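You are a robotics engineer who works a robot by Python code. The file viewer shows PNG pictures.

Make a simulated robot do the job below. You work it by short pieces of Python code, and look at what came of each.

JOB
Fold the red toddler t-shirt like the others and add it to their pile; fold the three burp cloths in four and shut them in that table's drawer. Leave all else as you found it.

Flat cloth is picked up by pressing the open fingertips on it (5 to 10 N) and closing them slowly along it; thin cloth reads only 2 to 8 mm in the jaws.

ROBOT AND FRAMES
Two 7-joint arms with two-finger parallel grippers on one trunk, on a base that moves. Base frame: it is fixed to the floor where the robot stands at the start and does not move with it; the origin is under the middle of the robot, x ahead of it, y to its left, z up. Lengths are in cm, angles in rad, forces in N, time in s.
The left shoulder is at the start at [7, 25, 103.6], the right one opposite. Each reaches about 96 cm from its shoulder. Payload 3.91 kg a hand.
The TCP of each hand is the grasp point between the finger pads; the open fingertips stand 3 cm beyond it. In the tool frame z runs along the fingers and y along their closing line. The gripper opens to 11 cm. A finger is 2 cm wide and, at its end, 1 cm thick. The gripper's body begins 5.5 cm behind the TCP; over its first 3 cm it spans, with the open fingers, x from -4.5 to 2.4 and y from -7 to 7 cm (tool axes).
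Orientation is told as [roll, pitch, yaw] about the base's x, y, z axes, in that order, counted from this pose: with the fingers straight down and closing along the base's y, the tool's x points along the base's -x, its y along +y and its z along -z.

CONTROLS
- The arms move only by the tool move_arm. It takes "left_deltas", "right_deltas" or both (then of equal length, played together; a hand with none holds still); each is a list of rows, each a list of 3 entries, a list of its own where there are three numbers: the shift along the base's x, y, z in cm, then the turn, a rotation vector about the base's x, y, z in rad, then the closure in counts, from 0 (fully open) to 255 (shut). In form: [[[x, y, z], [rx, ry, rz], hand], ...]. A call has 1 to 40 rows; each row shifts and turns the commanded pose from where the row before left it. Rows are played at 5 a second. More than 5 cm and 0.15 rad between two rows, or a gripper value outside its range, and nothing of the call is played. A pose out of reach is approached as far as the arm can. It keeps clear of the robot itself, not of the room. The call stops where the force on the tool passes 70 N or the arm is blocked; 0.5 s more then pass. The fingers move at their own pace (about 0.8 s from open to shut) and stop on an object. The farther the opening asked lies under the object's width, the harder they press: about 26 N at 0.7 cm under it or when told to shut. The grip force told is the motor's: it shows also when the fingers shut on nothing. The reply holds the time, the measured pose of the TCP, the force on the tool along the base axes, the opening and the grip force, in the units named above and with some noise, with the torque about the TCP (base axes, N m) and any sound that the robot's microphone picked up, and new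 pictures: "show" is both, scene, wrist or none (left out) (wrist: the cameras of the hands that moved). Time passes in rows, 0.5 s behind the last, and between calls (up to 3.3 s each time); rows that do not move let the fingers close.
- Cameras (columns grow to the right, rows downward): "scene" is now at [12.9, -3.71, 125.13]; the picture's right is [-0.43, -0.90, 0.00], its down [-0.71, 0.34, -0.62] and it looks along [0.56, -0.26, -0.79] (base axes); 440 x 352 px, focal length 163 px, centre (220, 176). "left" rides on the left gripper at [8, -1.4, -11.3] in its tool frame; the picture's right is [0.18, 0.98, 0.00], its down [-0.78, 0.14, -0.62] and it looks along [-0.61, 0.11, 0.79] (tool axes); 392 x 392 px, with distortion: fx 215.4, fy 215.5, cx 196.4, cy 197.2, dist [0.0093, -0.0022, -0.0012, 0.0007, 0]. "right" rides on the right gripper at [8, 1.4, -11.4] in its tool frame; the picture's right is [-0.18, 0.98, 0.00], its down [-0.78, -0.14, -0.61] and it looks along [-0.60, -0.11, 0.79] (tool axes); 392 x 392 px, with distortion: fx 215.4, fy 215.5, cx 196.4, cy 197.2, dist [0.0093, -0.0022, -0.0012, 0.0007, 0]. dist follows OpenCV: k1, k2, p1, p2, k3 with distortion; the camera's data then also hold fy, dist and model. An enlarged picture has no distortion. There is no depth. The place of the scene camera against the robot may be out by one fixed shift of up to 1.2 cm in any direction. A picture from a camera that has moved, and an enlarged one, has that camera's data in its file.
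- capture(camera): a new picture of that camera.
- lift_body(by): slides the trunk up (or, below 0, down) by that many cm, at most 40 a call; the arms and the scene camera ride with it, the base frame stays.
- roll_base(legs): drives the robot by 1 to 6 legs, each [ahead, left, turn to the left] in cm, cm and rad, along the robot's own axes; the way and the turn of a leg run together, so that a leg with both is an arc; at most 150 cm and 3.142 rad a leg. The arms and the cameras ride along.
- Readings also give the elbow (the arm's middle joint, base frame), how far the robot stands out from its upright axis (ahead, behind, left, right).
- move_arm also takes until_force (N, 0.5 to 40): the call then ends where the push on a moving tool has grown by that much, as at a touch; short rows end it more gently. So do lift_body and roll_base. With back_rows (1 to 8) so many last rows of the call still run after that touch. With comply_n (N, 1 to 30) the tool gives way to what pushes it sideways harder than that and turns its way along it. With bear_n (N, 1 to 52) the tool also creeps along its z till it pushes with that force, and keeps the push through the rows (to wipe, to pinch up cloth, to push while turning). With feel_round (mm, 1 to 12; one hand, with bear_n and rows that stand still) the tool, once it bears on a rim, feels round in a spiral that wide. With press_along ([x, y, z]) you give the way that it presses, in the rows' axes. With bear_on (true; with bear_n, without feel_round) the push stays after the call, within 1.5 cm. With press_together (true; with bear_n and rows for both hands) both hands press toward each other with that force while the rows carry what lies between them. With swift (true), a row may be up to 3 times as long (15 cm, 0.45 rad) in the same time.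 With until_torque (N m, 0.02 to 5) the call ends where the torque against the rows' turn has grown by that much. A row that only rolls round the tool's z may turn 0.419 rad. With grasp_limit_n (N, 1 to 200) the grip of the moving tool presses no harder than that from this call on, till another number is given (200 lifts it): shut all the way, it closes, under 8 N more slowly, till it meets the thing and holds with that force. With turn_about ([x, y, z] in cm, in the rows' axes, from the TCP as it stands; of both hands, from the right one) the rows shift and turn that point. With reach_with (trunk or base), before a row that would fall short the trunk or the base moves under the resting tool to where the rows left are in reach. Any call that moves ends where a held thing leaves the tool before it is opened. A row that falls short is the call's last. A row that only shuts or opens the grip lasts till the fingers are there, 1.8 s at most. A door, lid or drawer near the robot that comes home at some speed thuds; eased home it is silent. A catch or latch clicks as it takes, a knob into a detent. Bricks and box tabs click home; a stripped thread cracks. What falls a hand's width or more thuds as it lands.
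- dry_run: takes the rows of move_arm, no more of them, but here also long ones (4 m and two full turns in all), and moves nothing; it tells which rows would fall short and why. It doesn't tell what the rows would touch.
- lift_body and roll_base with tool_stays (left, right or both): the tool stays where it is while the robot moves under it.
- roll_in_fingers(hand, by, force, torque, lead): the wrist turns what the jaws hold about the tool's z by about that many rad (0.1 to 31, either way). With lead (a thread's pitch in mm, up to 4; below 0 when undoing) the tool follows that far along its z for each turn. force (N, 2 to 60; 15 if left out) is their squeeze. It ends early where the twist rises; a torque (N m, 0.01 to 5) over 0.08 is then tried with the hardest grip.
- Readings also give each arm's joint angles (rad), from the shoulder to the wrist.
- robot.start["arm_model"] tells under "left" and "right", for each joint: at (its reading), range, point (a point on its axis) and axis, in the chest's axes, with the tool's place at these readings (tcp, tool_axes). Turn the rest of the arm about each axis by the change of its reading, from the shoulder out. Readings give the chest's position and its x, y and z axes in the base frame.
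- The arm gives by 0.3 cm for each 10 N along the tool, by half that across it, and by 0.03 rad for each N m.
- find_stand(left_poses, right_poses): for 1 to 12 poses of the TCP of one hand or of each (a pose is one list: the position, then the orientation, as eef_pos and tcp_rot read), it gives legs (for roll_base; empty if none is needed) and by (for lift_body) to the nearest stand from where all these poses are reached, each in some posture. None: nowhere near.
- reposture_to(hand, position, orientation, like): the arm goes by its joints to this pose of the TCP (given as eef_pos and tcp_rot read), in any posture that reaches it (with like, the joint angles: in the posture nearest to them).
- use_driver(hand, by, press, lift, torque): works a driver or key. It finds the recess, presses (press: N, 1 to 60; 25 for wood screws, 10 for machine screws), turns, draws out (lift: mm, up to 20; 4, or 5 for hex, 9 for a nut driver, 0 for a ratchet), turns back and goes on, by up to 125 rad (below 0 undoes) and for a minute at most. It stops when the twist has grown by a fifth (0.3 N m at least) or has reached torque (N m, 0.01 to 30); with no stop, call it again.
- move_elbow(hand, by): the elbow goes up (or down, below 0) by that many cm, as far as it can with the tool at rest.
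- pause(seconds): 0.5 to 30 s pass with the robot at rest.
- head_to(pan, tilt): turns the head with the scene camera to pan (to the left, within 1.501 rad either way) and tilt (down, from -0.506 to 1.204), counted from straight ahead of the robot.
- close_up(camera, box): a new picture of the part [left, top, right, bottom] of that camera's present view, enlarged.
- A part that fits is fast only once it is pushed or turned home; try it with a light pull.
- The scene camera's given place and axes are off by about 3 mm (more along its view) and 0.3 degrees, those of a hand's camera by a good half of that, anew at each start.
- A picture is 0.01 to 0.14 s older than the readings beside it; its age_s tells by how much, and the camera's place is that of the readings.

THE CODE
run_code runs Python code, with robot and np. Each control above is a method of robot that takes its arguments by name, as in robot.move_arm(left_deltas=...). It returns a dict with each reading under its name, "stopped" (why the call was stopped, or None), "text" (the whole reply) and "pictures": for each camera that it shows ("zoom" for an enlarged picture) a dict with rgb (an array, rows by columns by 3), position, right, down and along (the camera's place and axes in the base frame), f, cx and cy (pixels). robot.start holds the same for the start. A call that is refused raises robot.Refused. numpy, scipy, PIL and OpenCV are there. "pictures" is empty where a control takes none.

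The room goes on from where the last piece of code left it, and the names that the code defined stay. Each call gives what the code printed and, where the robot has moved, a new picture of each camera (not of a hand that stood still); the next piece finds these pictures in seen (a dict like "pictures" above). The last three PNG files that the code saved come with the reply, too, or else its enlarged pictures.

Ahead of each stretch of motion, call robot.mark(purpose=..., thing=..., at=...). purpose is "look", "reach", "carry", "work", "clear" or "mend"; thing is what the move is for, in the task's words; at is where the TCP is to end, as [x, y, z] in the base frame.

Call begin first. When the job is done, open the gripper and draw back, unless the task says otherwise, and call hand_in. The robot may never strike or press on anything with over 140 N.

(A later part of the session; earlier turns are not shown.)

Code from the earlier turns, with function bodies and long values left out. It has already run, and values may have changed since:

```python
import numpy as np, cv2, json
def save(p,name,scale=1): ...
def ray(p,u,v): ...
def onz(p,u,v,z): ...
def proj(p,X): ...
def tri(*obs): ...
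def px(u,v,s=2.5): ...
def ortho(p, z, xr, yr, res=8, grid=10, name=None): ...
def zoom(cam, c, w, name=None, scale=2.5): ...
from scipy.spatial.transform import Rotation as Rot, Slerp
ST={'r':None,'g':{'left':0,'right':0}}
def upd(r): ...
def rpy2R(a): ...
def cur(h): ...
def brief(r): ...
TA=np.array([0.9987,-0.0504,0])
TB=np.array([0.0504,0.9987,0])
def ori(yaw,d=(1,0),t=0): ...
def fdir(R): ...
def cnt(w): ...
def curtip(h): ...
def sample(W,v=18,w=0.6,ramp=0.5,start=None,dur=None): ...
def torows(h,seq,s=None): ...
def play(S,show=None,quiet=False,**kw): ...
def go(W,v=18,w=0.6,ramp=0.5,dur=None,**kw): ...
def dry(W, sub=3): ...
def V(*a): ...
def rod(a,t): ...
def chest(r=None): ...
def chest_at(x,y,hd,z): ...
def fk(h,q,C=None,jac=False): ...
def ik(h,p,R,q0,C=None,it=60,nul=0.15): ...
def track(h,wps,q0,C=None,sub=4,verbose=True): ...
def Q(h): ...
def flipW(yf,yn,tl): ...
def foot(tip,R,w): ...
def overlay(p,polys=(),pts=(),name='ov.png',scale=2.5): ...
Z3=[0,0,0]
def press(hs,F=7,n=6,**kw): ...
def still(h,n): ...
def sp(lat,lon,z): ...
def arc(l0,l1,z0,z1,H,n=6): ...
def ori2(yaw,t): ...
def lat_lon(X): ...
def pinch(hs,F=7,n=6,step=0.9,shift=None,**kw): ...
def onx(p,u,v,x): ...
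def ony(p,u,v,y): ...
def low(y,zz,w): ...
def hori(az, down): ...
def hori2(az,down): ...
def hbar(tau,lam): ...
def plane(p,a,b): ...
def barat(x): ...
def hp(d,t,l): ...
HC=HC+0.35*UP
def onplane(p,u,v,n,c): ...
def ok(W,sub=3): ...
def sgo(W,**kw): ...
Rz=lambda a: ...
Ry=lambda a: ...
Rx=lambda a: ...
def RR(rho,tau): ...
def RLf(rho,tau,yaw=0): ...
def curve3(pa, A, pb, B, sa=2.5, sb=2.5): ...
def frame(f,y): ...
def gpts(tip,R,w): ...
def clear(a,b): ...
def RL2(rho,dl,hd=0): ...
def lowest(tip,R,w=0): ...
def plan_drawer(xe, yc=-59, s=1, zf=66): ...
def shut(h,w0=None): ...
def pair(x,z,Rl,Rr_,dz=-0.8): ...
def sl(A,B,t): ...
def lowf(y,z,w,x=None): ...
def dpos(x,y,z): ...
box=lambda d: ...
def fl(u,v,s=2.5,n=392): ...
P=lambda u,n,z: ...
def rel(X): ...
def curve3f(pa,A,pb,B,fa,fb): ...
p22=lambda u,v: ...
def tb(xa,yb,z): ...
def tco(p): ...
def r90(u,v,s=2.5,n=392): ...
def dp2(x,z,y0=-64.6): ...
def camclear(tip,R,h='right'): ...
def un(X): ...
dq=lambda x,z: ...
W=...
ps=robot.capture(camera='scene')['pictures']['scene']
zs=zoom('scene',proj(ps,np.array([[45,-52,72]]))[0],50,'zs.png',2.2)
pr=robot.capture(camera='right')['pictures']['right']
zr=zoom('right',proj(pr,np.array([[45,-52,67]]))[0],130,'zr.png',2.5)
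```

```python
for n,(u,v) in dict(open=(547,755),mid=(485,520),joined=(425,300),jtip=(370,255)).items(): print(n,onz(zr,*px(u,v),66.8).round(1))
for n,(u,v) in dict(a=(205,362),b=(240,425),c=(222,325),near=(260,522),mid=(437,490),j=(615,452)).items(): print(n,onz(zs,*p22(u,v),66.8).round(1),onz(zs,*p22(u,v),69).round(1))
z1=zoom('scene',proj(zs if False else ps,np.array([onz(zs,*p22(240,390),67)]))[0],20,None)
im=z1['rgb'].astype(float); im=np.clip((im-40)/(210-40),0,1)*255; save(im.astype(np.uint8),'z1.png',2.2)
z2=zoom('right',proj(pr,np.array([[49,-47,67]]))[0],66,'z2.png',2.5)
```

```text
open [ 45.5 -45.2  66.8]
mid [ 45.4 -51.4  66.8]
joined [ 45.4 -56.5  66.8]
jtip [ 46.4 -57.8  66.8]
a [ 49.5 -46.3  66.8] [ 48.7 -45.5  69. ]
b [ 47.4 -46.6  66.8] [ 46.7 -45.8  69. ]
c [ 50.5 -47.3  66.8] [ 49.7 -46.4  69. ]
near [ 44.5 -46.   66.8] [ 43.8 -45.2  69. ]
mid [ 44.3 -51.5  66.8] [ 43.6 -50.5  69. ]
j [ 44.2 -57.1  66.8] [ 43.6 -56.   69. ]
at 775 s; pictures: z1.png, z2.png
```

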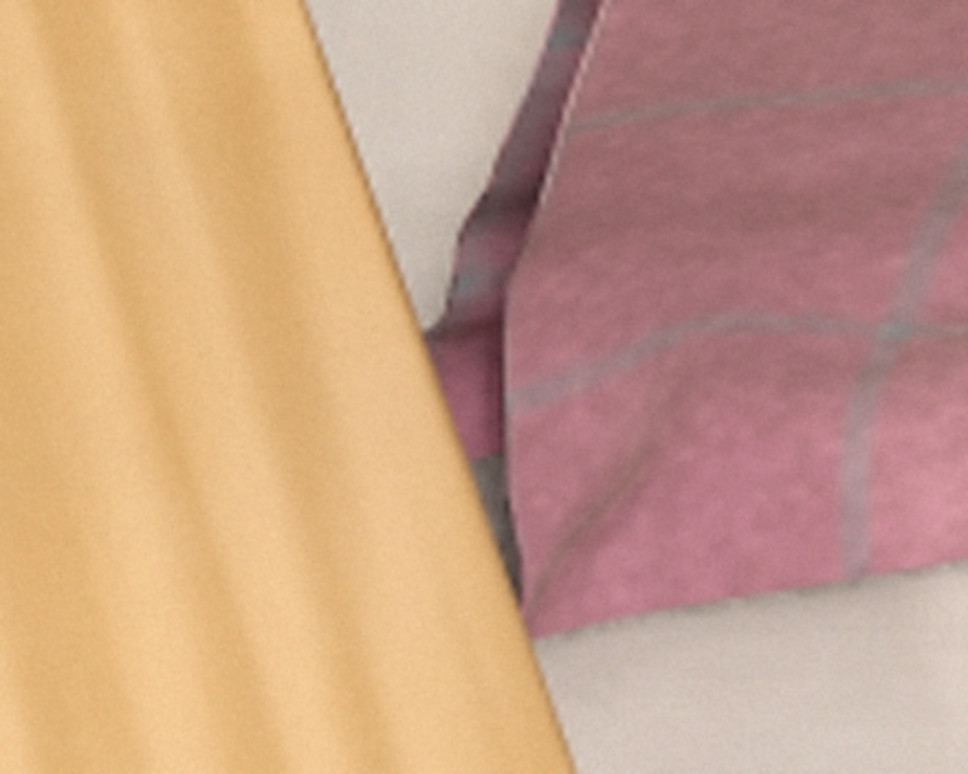

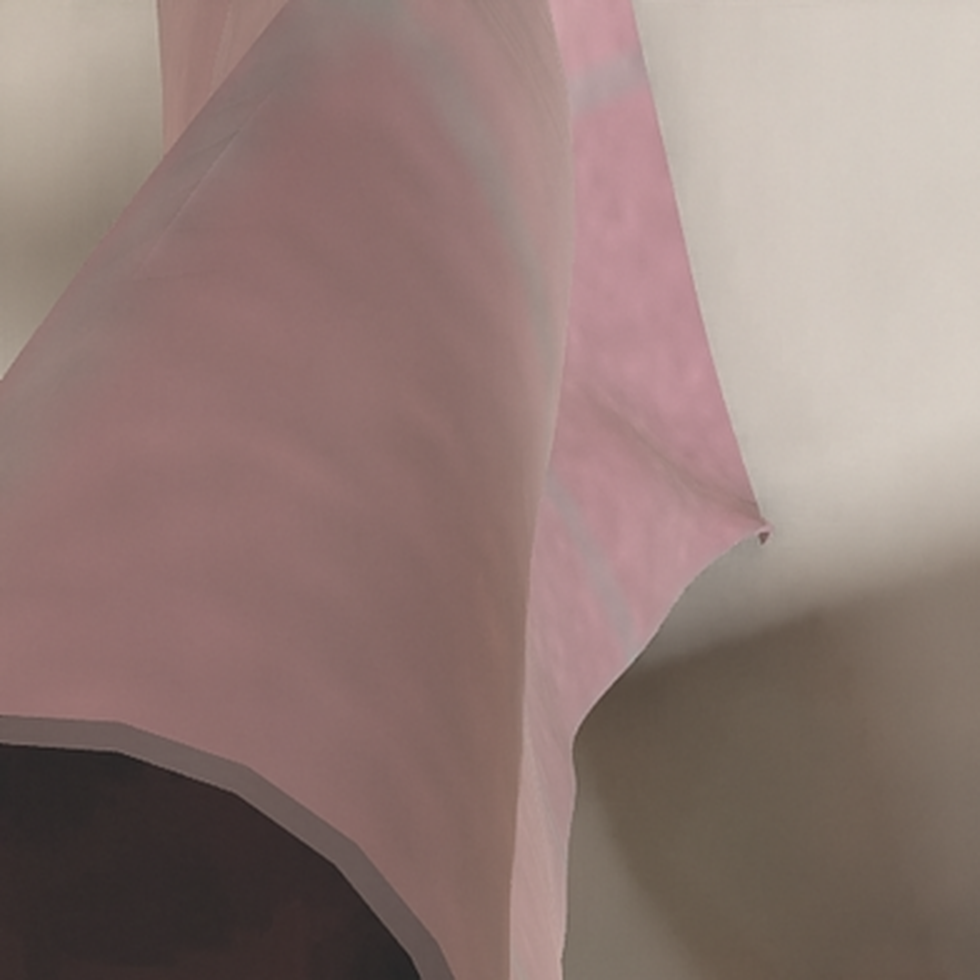

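```python
W=[(dq(53.8,98.6),ori(84,(1,0),3),0),(dq(59.3,93),ori(86,(1,0),10),0),(dq(66,86.6),ori(87,(1,0),17),0)]
r=sgo({'right':W},v=8,ramp=0.5)
ps=robot.capture(camera='scene')['pictures']['scene']
zs=zoom('scene',proj(ps,np.array([[56,-53,73]]))[0],75,'zs.png',2.2)
pr=robot.capture(camera='right')['pictures']['right']; save(pr,'r.png',2.5)
```

```text
t 778.2 stopped None base [4.82, -9.91, -0.123] chest z 135.08
  left [53.52, 7.23, 104.01] [-0.091, -0.153, 0.264] F [-0.4, 0.9, 0.8] w 3.96 gf 0.0 q [ 1.74  0.91 -2.15  2.23 -1.97  1.09 -1.34] elb [44.1, 41.39, 138.3]
  right [65.09, -51.8, 89.43] [-0.295, -0.007, 1.524] F [0.1, -0.4, -0.6] w 0.32 gf 25.8 q [ 0.75  0.82 -1.04  1.48  0.91 -1.14 -1.04] elb [25.6, -65.58, 114.79]
   ["right joints allow a turn about the tool's z of: [5.061, -2.094]"]
at 779 s; pictures: scene, right, zs.png, r.png
```

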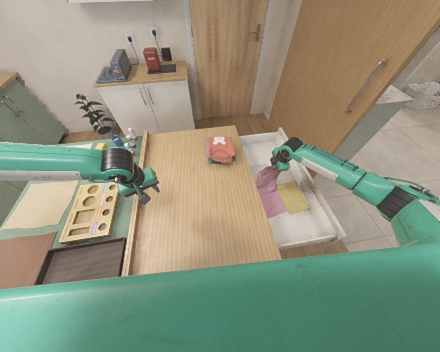

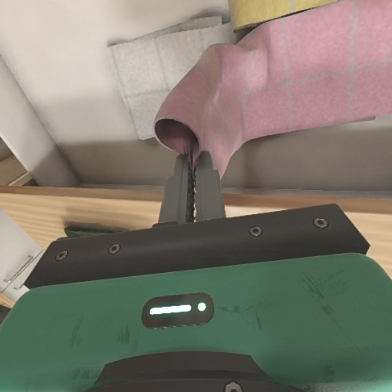

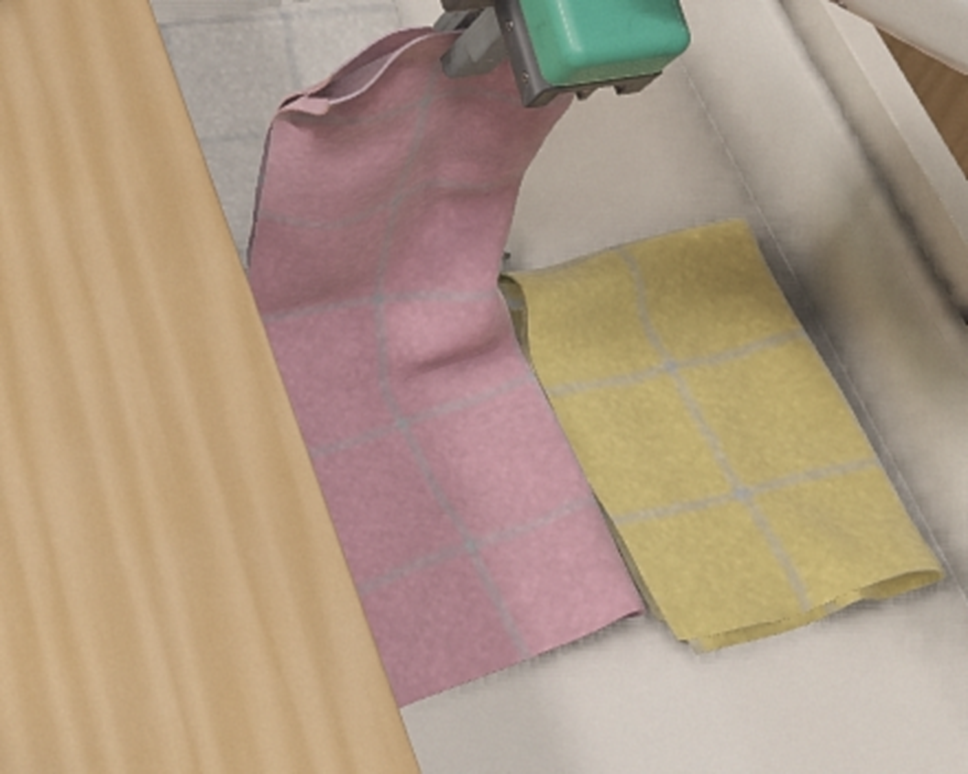

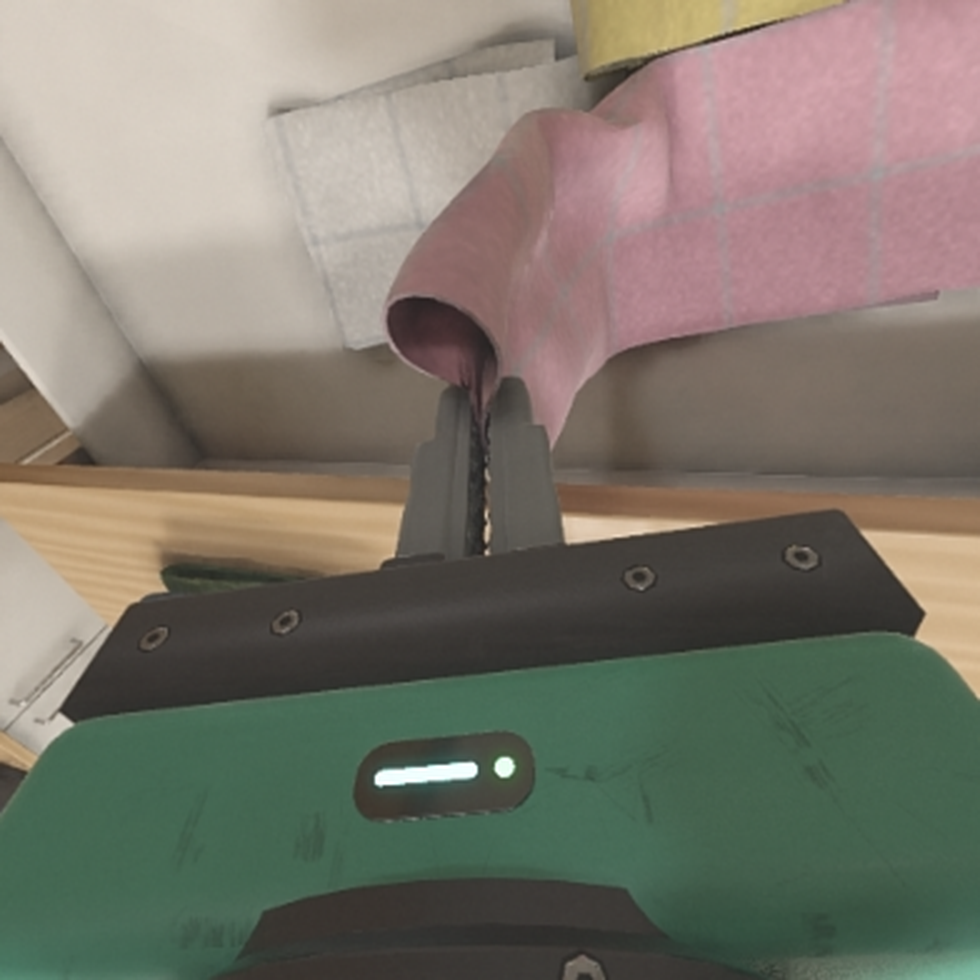

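```python
print('line1',tri((pr,*px(877,176)),(zs,*p22(471,547))),onz(pr,*px(877,176),66.9).round(1))
print('line2',tri((pr,*px(720,207)),(zs,*p22(402,425))),onz(pr,*px(720,207),66.9).round(1))
print('line3',tri((pr,*px(610,240)),(zs,*p22(379,299))))
print('hem',[onz(zs,*p22(u,v),66.9).round(1) for u,v in((400,708),(528,657),(641,611))],'line1 s',onz(zs,*p22(471,547),66.9).round(1))
print('lower ply corner',onz(pr,*px(938,297),66.6).round(1),'open edge',onz(pr,*px(872,305),66.9).round(1),onz(pr,*px(730,328),66.9).round(1))
for t,roll in((40,0),(45,0),(48,0),(45,20),(50,20)):
    R0=ori(87,(1,0),t); R1=Rot.from_rotvec(np.radians(-roll)*fdir(R0))*R0
    g=gpts(V(47.3,-51.3,70),R1,1.8); 
    print(t,roll,'wall clr',np.hypot(np.maximum(g[:,0]-30.5,0),np.maximum(g[:,2]-75,0)).min().round(1),'low',g[:,2].min().round(1),'max y',g[:,1].max().round(1))
```

```text
line1 (array([ 52.11, -52.02,  66.44]), [0.44, 0.44]) [ 52.5 -51.8  66.9]
line2 (array([ 58.98, -51.68,  65.93]), [0.36, 0.36]) [ 59.3 -51.7  66.9]
line3 (array([ 64.26, -51.8 ,  69.27]), [0.41, 0.41])
hem [array([ 45.1, -46. ,  66.9]), array([ 46.1, -52.4,  66.9]), array([ 47. , -58.3,  66.9])] line1 s [ 51.6 -52.1  66.9]
lower ply corner [ 48.8 -45.5  66.6] open edge [ 51.7 -45.6  66.9] [ 58.6 -45.1  66.9]
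40 0 wall clr 3.0 low 68.7 max y -46.4
45 0 wall clr 2.6 low 68.6 max y -46.4
48 0 wall clr 2.4 low 68.6 max y -46.4
45 20 wall clr 1.9 low 68.5 max y -45.0
50 20 wall clr 1.7 low 68.4 max y -45.0
at 779 s; pictures: none, as the robot has not moved
```

```python
Rf=ori(89,(1,0),52)
W=[(V(68.6,-52.1,84.2),ori(87,(1,0),20),0),(V(63.5,-52.1,81.6),ori(87,(1,0),27),0),(V(56,-52.0,78),ori(88,(1,0),36),0),(V(51.2,-52.0,72.6),ori(89,(1,0),46),0),(V(49.0,-52.0,70.3),Rf,0)]
g=gpts(*W[-1]); print('wall clr',np.hypot(np.maximum(g[:,0]-30.5,0),np.maximum(g[:,2]-75,0)).min().round(1),g[:,2].min())
q,_=track('right',[curtip('right')]+W,ST['r']['right_joint angles'])
robot.mark(purpose='work',thing='fold the pink burp cloth in four in the drawer',at=(W[-1][0]-3*fdir(Rf)).round(1).tolist())
r=sgo({'right':W},v=9,w=0.45,ramp=0.5)
ps=robot.capture(camera='scene')['pictures']['scene']
zs=zoom('scene',proj(ps,np.array([[56,-54,69]]))[0],65,'zs.png',2.2)
pr=robot.capture(camera='right')['pictures']['right']; save(pr,'r.png',2.5)
```

```text
wall clr 3.7 69.49835658029897
right [ 65.96 -51.82  86.56] q [ 0.76  0.82 -1.07  1.47  0.92 -1.13 -1.04] err 0.0 0.00 elbow [ 26. -66. 115.]
right [ 68.6 -52.1  84.2] q [ 0.77  0.76 -1.08  1.36  0.9  -1.03 -1.07] err 0.0 0.00 elbow [ 27. -64. 114.]
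right [ 63.5 -52.1  81.6] q [ 0.61  0.87 -1.07  1.53  0.72 -0.86 -0.91] err 0.0 0.00 elbow [ 22. -66. 113.]
right [ 56. -52.  78.] q [ 0.33  0.96 -1.    1.67  0.34 -0.65 -0.64] err 0.0 0.00 elbow [ 14. -68. 113.]
right [ 51.2 -52.   72.6] q [ 0.01  0.87 -0.78  1.6  -0.19 -0.43 -0.38] err 0.0 0.00 elbow [  7. -65. 108.]
right [ 49.  -52.   70.3] q [-0.18  0.73 -0.55  1.52 -0.51 -0.28 -0.28] err 0.0 0.00 elbow [  2. -61. 105.]
t 782.8 stopped None base [4.82, -9.91, -0.123] chest z 135.0
  left [53.53, 7.22, 104.0] [-0.091, -0.153, 0.264] F [-0.3, 0.8, 0.7] w 3.96 gf 0.1 q [ 1.74  0.9  -2.15  2.23 -1.96  1.09 -1.35] elb [44.21, 41.4, 138.3]
  right [46.58, -52.04, 72.14] [-0.908, -0.016, 1.557] F [2.1, -0.7, -1.5] w 0.32 gf 25.8 q [-0.19  0.72 -0.53  1.53 -0.48 -0.28 -0.33] elb [1.7, -60.21, 104.49]
   ["right joints allow a turn about the tool's z of: [4.712, -4.014]"]
at 783 s; pictures: scene, right, zs.png, r.png
```

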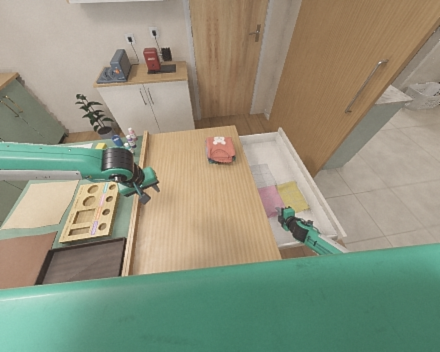

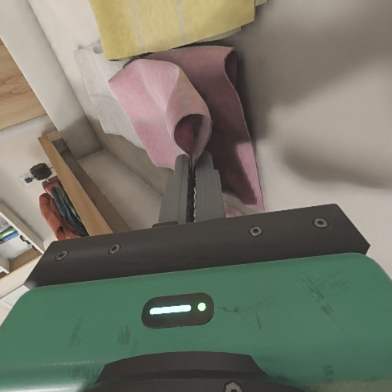

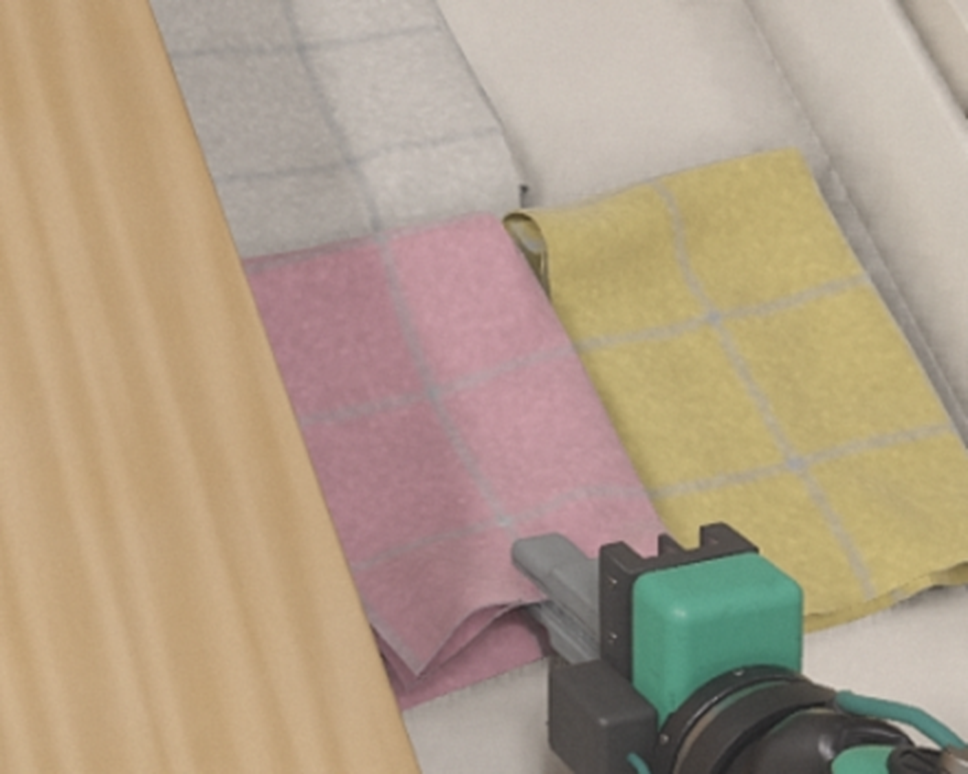

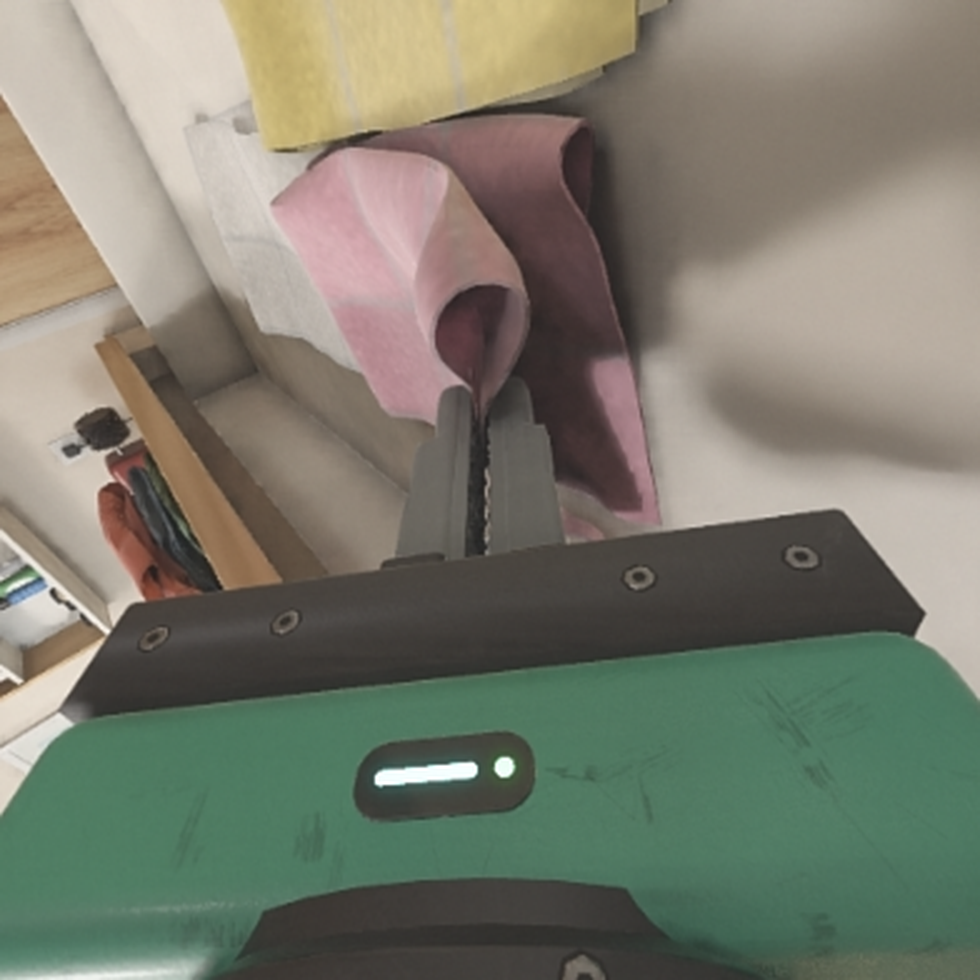

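```python
tp,Rr_=curtip('right')
b=(tp+V(0.3,0,0.2),Rr_,1.8)
c=(tp-4.0*fdir(Rr_)+V(-0.2,0,0.0),Rr_,1.8)
d=(V(46,-57,88),ori(75,(1,0),36),3.4)
for w in (b,c):
    g=gpts(*w); print('wall clr',np.hypot(np.maximum(g[:,0]-30.5,0),np.maximum(g[:,2]-75,0)).min().round(1))
robot.mark(purpose='clear',thing='pink burp cloth',at=(d[0]-3*fdir(d[1])).round(1).tolist())
r=go({'right':[b]},dur=0.6,quiet=True)
r=sgo({'right':[c,d]},v=10)
ps=robot.capture(camera='scene')['pictures']['scene']
zs=zoom('scene',proj(ps,np.array([[62,-56,68]]))[0],75,'zs.png',2.2)
pr=robot.capture(camera='right')['pictures']['right']; save(pr,'r.png',2.5)
ortho(pr,68,(38,92),(-78,-38),res=17,grid=5,name='o.png');
```

```text
wall clr 4.0
wall clr 0.5
t 787.2 stopped None base [4.82, -9.9, -0.123] chest z 135.0
  left [53.5, 7.18, 104.02] [-0.091, -0.153, 0.264] F [-0.2, 0.7, 0.8] w 3.96 gf 0.0 q [ 1.74  0.9  -2.15  2.23 -1.96  1.09 -1.35] elb [44.21, 41.4, 138.3]
  right [44.28, -57.14, 90.42] [-0.611, -0.157, 1.361] F [1.1, -0.6, -1.0] w 3.4 gf 0.1 q [-0.08  1.32 -0.65  2.05  0.38 -0.63 -0.33] elb [4.99, -73.7, 123.98]
   ["right joints allow a turn about the tool's z of: [5.061, -2.967]"]
at 787 s; pictures: scene, right, zs.png, r.png, o.png
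```

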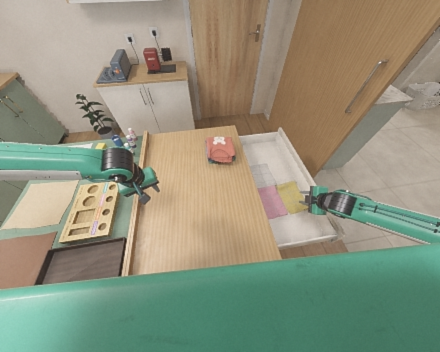

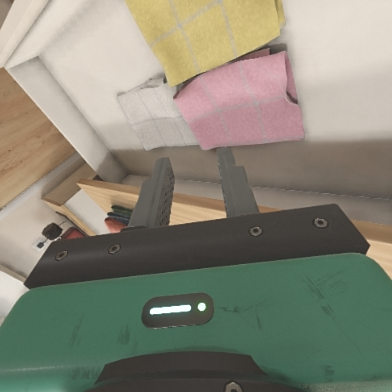

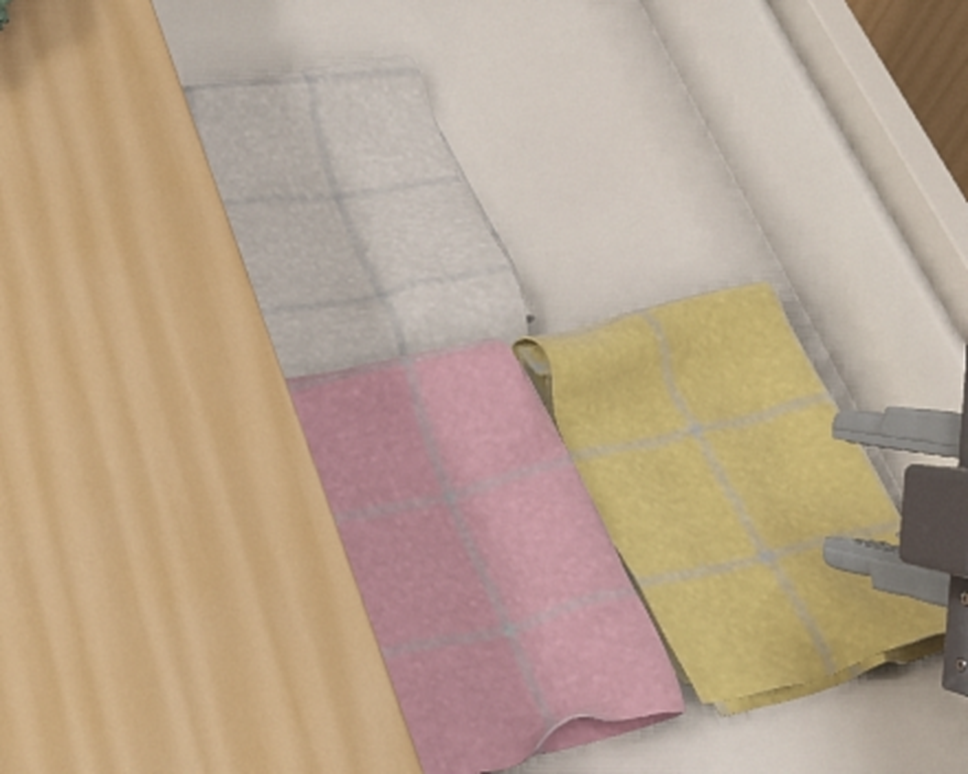

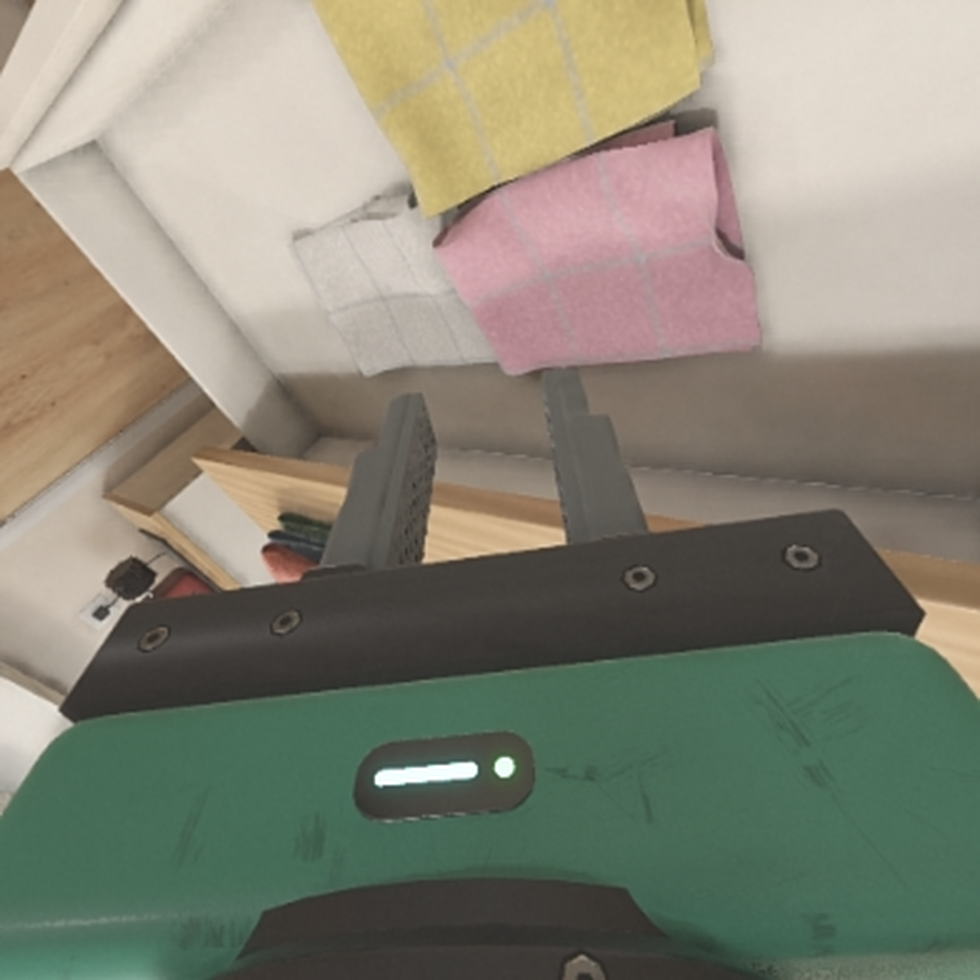

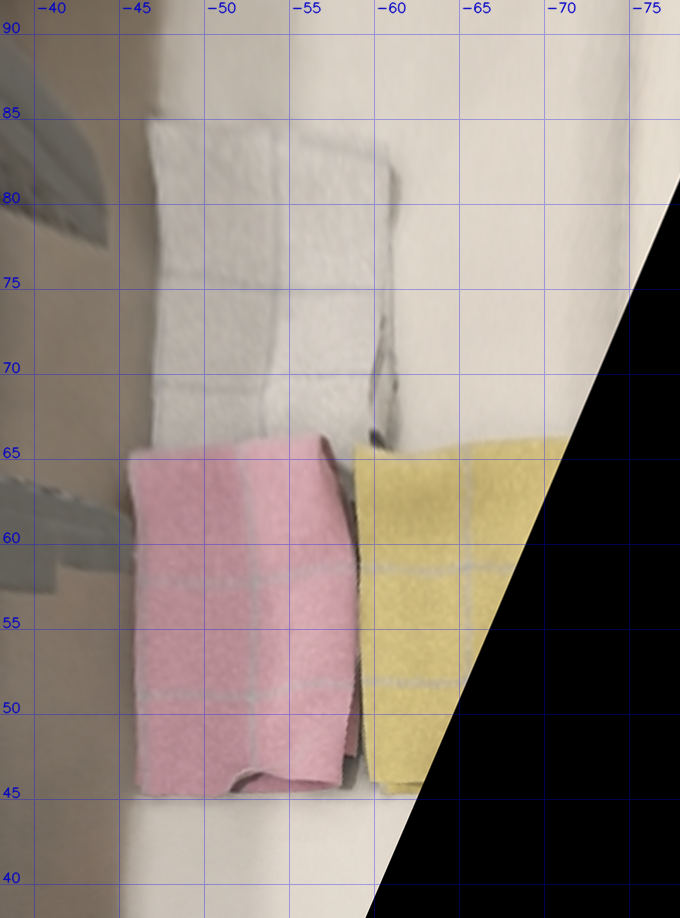

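```python
print(HC)
q0=ST['r']['right_joint angles']
for cz in (135,121,112,108.7):
    C=chest_at(4.82,-9.9,-0.123,cz)
    for (t,l) in ((38,27),(25,30),(15,35)):
        w=hp(36,t,l); pre=(w[0]-5*fdir(w[1]),w[1],5)
        q,worst=track('right',[pre,w,hp(18,45,24),hp(0,58,20)],q0,C,verbose=False)
        q1,_=track('right',[pre,w],q0,C,verbose=False)
        print(cz,t,l,'worst',round(worst,2),'q4',q1[3].round(2))
zh=zoom('scene',proj(ps,np.array([HC-36*TB]))[0],80); 
overlay(zh,[],[np.array([HC-36*TB]),np.array([HC-36*TB+6*TA]),np.array([HC-36*TB-6*TA])],name='ov.png',scale=2.2)
```

```text
[ 65.5  -43.87  70.54]
135 38 27 worst 10.61 q4 0.3
135 25 30 worst 6.82 q4 0.07
135 15 35 worst 4.43 q4 0.05
121 38 27 worst 3.08 q4 0.3
121 25 30 worst 0.0 q4 0.44
121 15 35 worst 0.0 q4 0.76
112 38 27 worst 0.0 q4 0.41
112 25 30 worst 0.0 q4 0.81
112 15 35 worst 0.0 q4 1.02
108.7 38 27 worst 0.0 q4 0.56
108.7 25 30 worst 0.0 q4 0.89
108.7 15 35 worst 0.0 q4 1.08
at 787 s; pictures: ov.png
```

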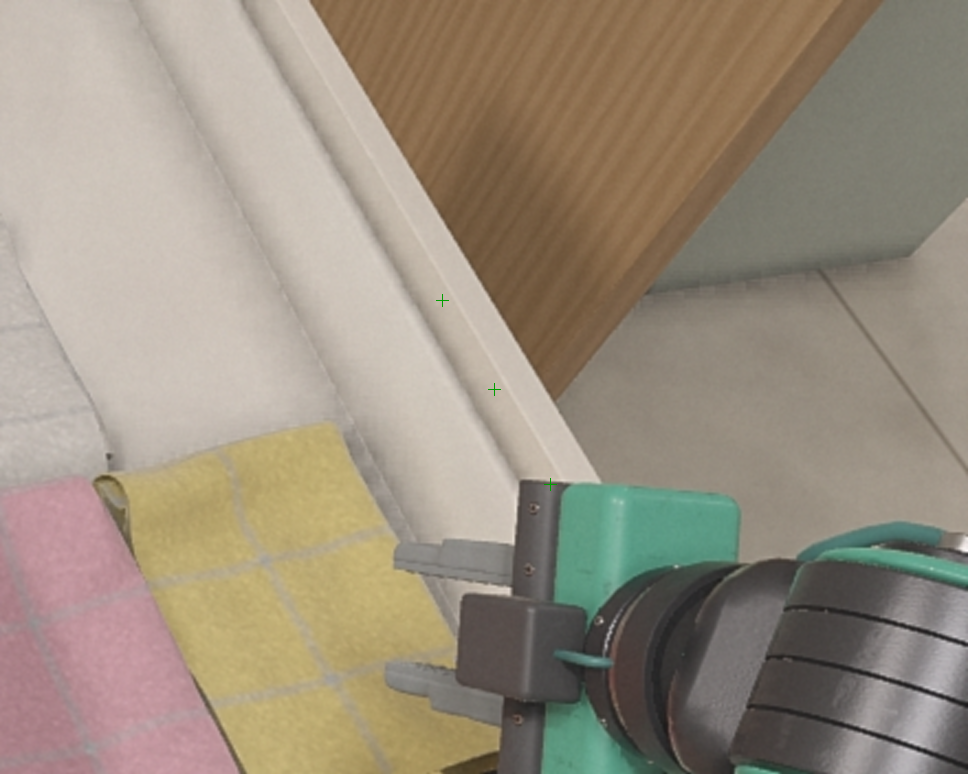

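```python
w=hp(36,38,27); Rh=w[1]
pre=w[0]-5.5*fdir(Rh)
DZ=24
W=[(V(52,-70,94),sl(curtip('right')[1],Rh,0.5),3.4),(pre+V(0,0,DZ),Rh,3.6)]
print(pre,ok({'right':W}))
robot.mark(purpose='reach',thing="the table drawer's handle",at=(w[0]-3*fdir(Rh)).round(1).tolist())
r=sgo({'right':W},v=16,w=0.6,quiet=True)
r=upd(robot.lift_body(by=-DZ,tool_stays='left')); brief(r)
pr=robot.capture(camera='right')['pictures']['right']
overlay(pr,[],[np.array([HC-36*TB]),np.array([HC-36*TB+5*TA]),np.array([HC-36*TB-5*TA])],name='ov.png',scale=2.5)
print(curtip('right')[0])
```

```text
[ 61.67 -82.03  73.49] True
t 795.9 stopped None base [4.82, -9.91, -0.123] chest z 111.12
  left [53.48, 7.14, 104.09] [-0.091, -0.153, 0.264] F [-0.4, 0.8, 1.0] w 3.96 gf 0.1 q [ 2.17  0.97 -1.9   2.23 -1.36  1.42 -1.55] elb [38.79, 43.51, 124.29]
  right [60.25, -83.54, 75.59] [0.723, -0.365, -0.352] F [1.0, 0.2, -1.2] w 3.4 gf 0.1 q [ 0.82  0.96 -0.6   0.58  1.9  -1.4  -0.6 ] elb [23.4, -69.5, 96.2]
[ 61.69 -81.95  73.49]
at 796 s; pictures: scene, right, ov.png
```

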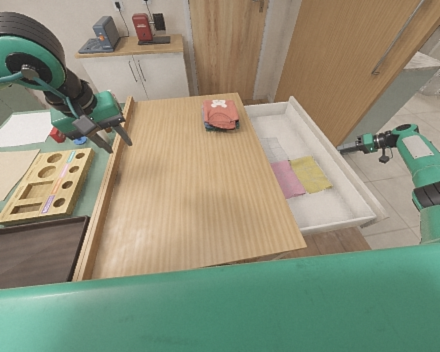

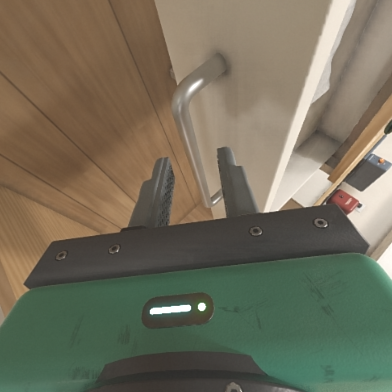

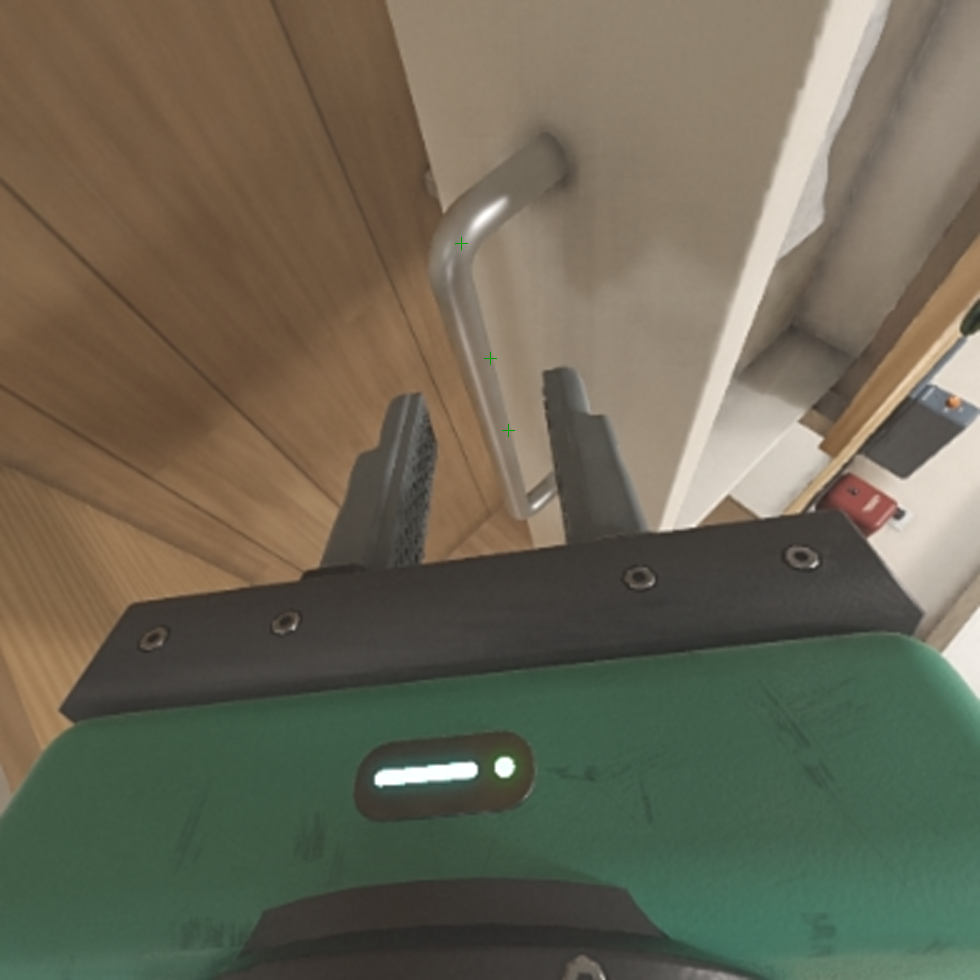

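```python
off=-0.3*Rh.apply([0,1.,0])
r=sgo({'right':[(w[0]+off,Rh,3.4)]},v=6,quiet=True,until_force=12)
print(r['stopped'],r['right_wrist_force'])
shut('right')
def hpo(d,t,l):
    a=hp(d,t,l); return (a[0]+off,a[1],0)
W=[hpo(18,48,23),hpo(2.5,57,21)]
robot.mark(purpose='work',thing='shut the table drawer',at=(hp(0,58,20)[0]-3*fdir(hbar(58,20))).round(1).tolist())
r=sgo({'right':W},v=8,ramp=0.8)
ps=robot.capture(camera='scene')['pictures']['scene']; save(ps,'s.png',2.2)
pr=robot.capture(camera='right')['pictures']['right']; save(pr,'r.png',2.5)
```

```text
None [0.9, -0.3, -1.7]
right w 1.2 gf 25.4
t 805.6 stopped None base [4.82, -9.91, -0.123] chest z 111.1
  left [53.46, 7.19, 104.06] [-0.091, -0.153, 0.264] F [-0.3, 0.9, 1.0] w 3.96 gf 0.1 q [ 2.17  0.97 -1.9   2.23 -1.36  1.42 -1.55] elb [38.92, 43.49, 124.3]
  right [64.56, -47.97, 71.47] [1.023, -0.199, -0.356] F [-3.5, -3.4, 2.3] w 1.2 gf 25.9 q [ 0.5   0.82 -0.64  1.35  1.95 -0.99 -0.02] elb [20.41, -65.3, 87.18]
   ["right joints allow a turn about the tool's z of: [3.491, -2.967]"]
at 806 s; pictures: scene, right, s.png, r.png
```

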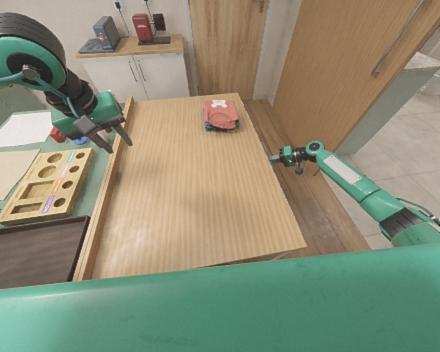

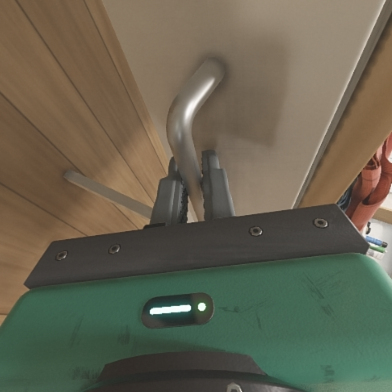

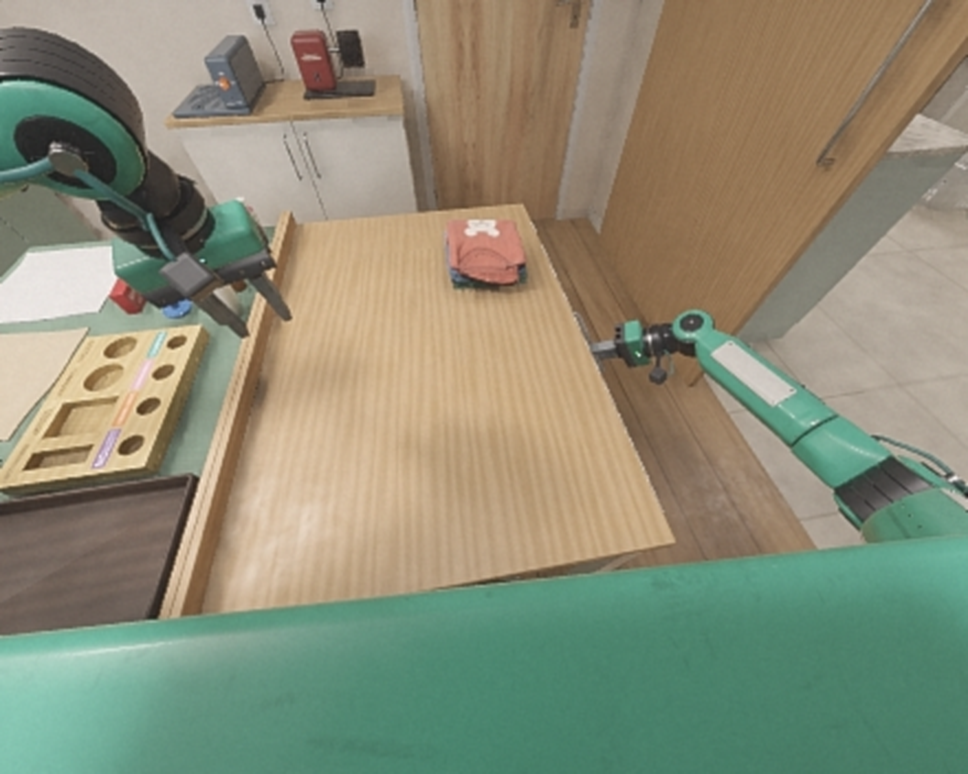

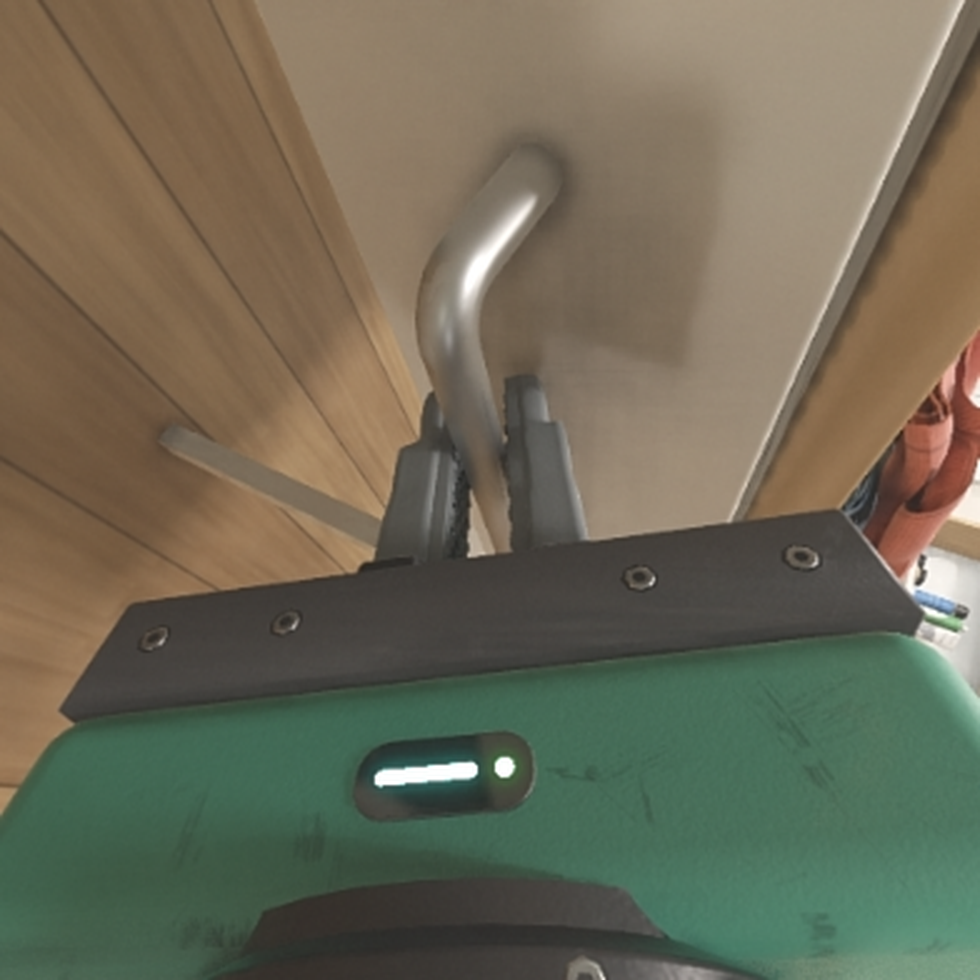

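```python
p0=curtip('right')[0]
rows=[[(0.35*TB).tolist(),Z3,255]]*5+[[(0.2*TB).tolist(),Z3,255]]*12
r=upd(robot.move_arm(right_deltas=rows,until_force=9)); brief(r)
print('travel',(curtip('right')[0]-p0)@TB,'vs closed pose',(curtip('right')[0]-(hp(0,57,21)[0]+off))@TB)
pr=robot.capture(camera='right')['pictures']['right']; save(pr,'r.png',2.5)
```

```text
t 809.0 stopped stopped in row 15 (right hand): the force on the tool changed by as much as was asked; the commanded pose now lies on the row's line, as far along as the tool got base [4.82, -9.9, -0.123] chest z 111.1
  left [53.47, 7.2, 104.07] [-0.091, -0.153, 0.264] F [-0.2, 0.6, 1.1] w 3.96 gf 0.0 q [ 2.17  0.97 -1.9   2.23 -1.36  1.42 -1.55] elb [38.8, 43.5, 124.3]
  right [64.7, -45.06, 71.45] [1.025, -0.199, -0.358] F [-1.9, -4.5, -1.0] w 1.2 gf 26.1 q [ 0.5   0.8  -0.66  1.4   1.91 -0.95  0.04] elb [20.69, -64.7, 86.61]
   ["right joints allow a turn about the tool's z of: [3.316, -2.967]", 'heard: click', "stopped in row 15 (right hand): the force on the tool changed by as much as was asked; the commanded pose now lies on the row's line, as far along as the tool got"]
travel 2.9144182590139374 vs closed pose 0.3393548190310001
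at 809 s; pictures: scene, right, r.png
```

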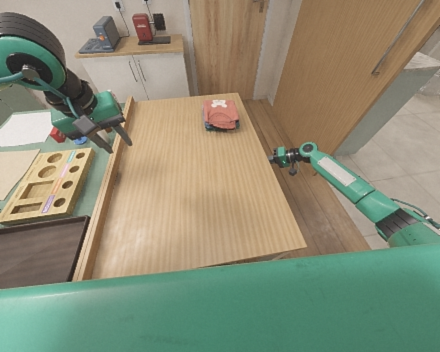

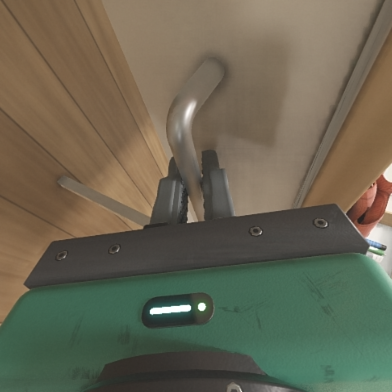

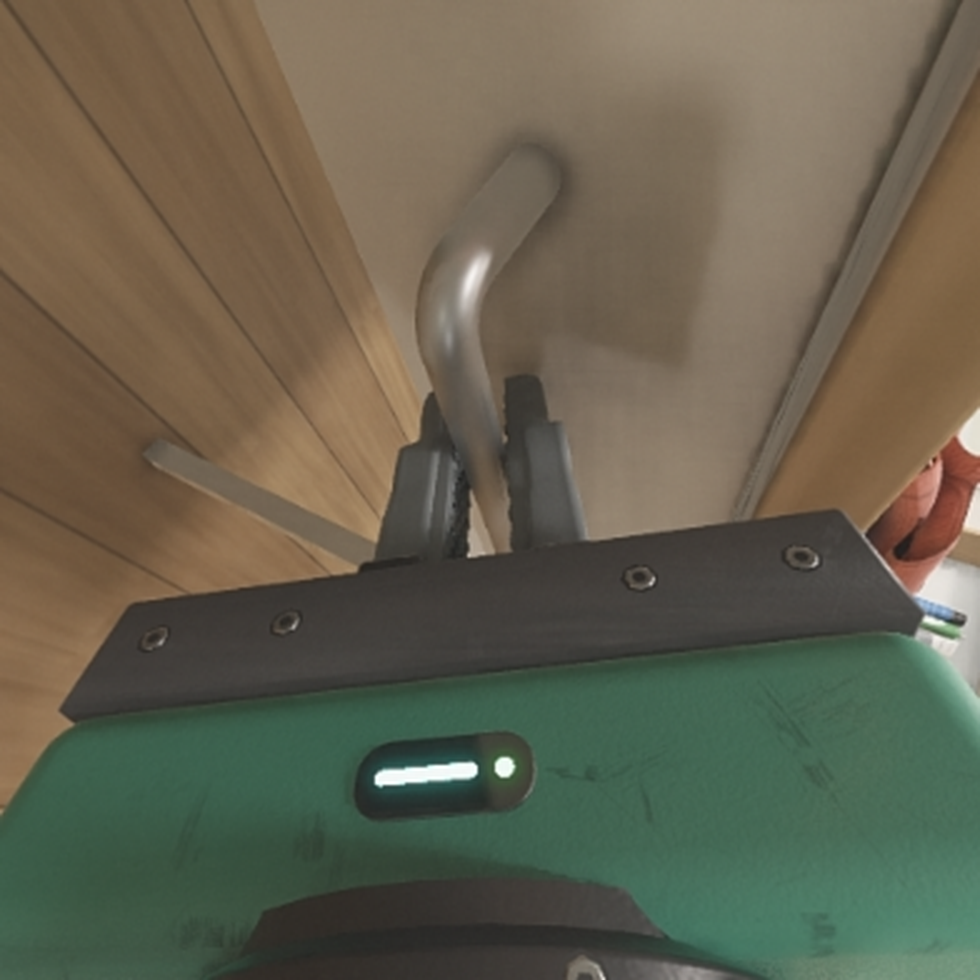

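```python
tp,Rr_=curtip('right')
c=(tp-6*fdir(Rr_),Rr_,3.4)
d=(V(54,-57,86),sl(Rr_,ori(10,(1,1),40),0.7),8)
assert ok({'right':[c,d]})
robot.mark(purpose='clear',thing="the table drawer's handle",at=(d[0]-3*fdir(d[1])).round(1).tolist())
r=go({'right':[(tp,Rr_,3.4)]},dur=0.6,quiet=True)
r=sgo({'right':[c,d]},v=12)
ps=robot.capture(camera='scene')['pictures']['scene']; save(ps,'s.png',2.2)
pr=robot.capture(camera='right')['pictures']['right']; save(np.ascontiguousarray(np.rot90(pr['rgb'],1)),'r.png',2.5)
zs=zoom('scene',proj(ps,np.array([[88,-28,85]]))[0],70,'zs.png',2.2)
print('handle expected at',proj(pr,np.array([HC])))
```

```text
t 814.1 stopped None base [4.82, -9.9, -0.123] chest z 111.0
  left [53.5, 7.14, 104.04] [-0.091, -0.154, 0.263] F [-0.2, 0.7, 1.0] w 3.96 gf 0.0 q [ 2.17  0.97 -1.9   2.23 -1.36  1.42 -1.55] elb [38.88, 43.5, 124.21]
  right [52.93, -58.76, 87.92] [0.649, -0.474, -0.105] F [0.8, -0.1, -1.6] w 7.94 gf 0.0 q [ 0.32  1.41 -0.45  1.83  2.   -0.94 -0.08] elb [8.09, -74.89, 104.8]
   ["right joints allow a turn about the tool's z of: [3.142, -2.967]"]
handle expected at [[201.16 104.34]]
at 814 s; pictures: scene, right, s.png, r.png, zs.png
```

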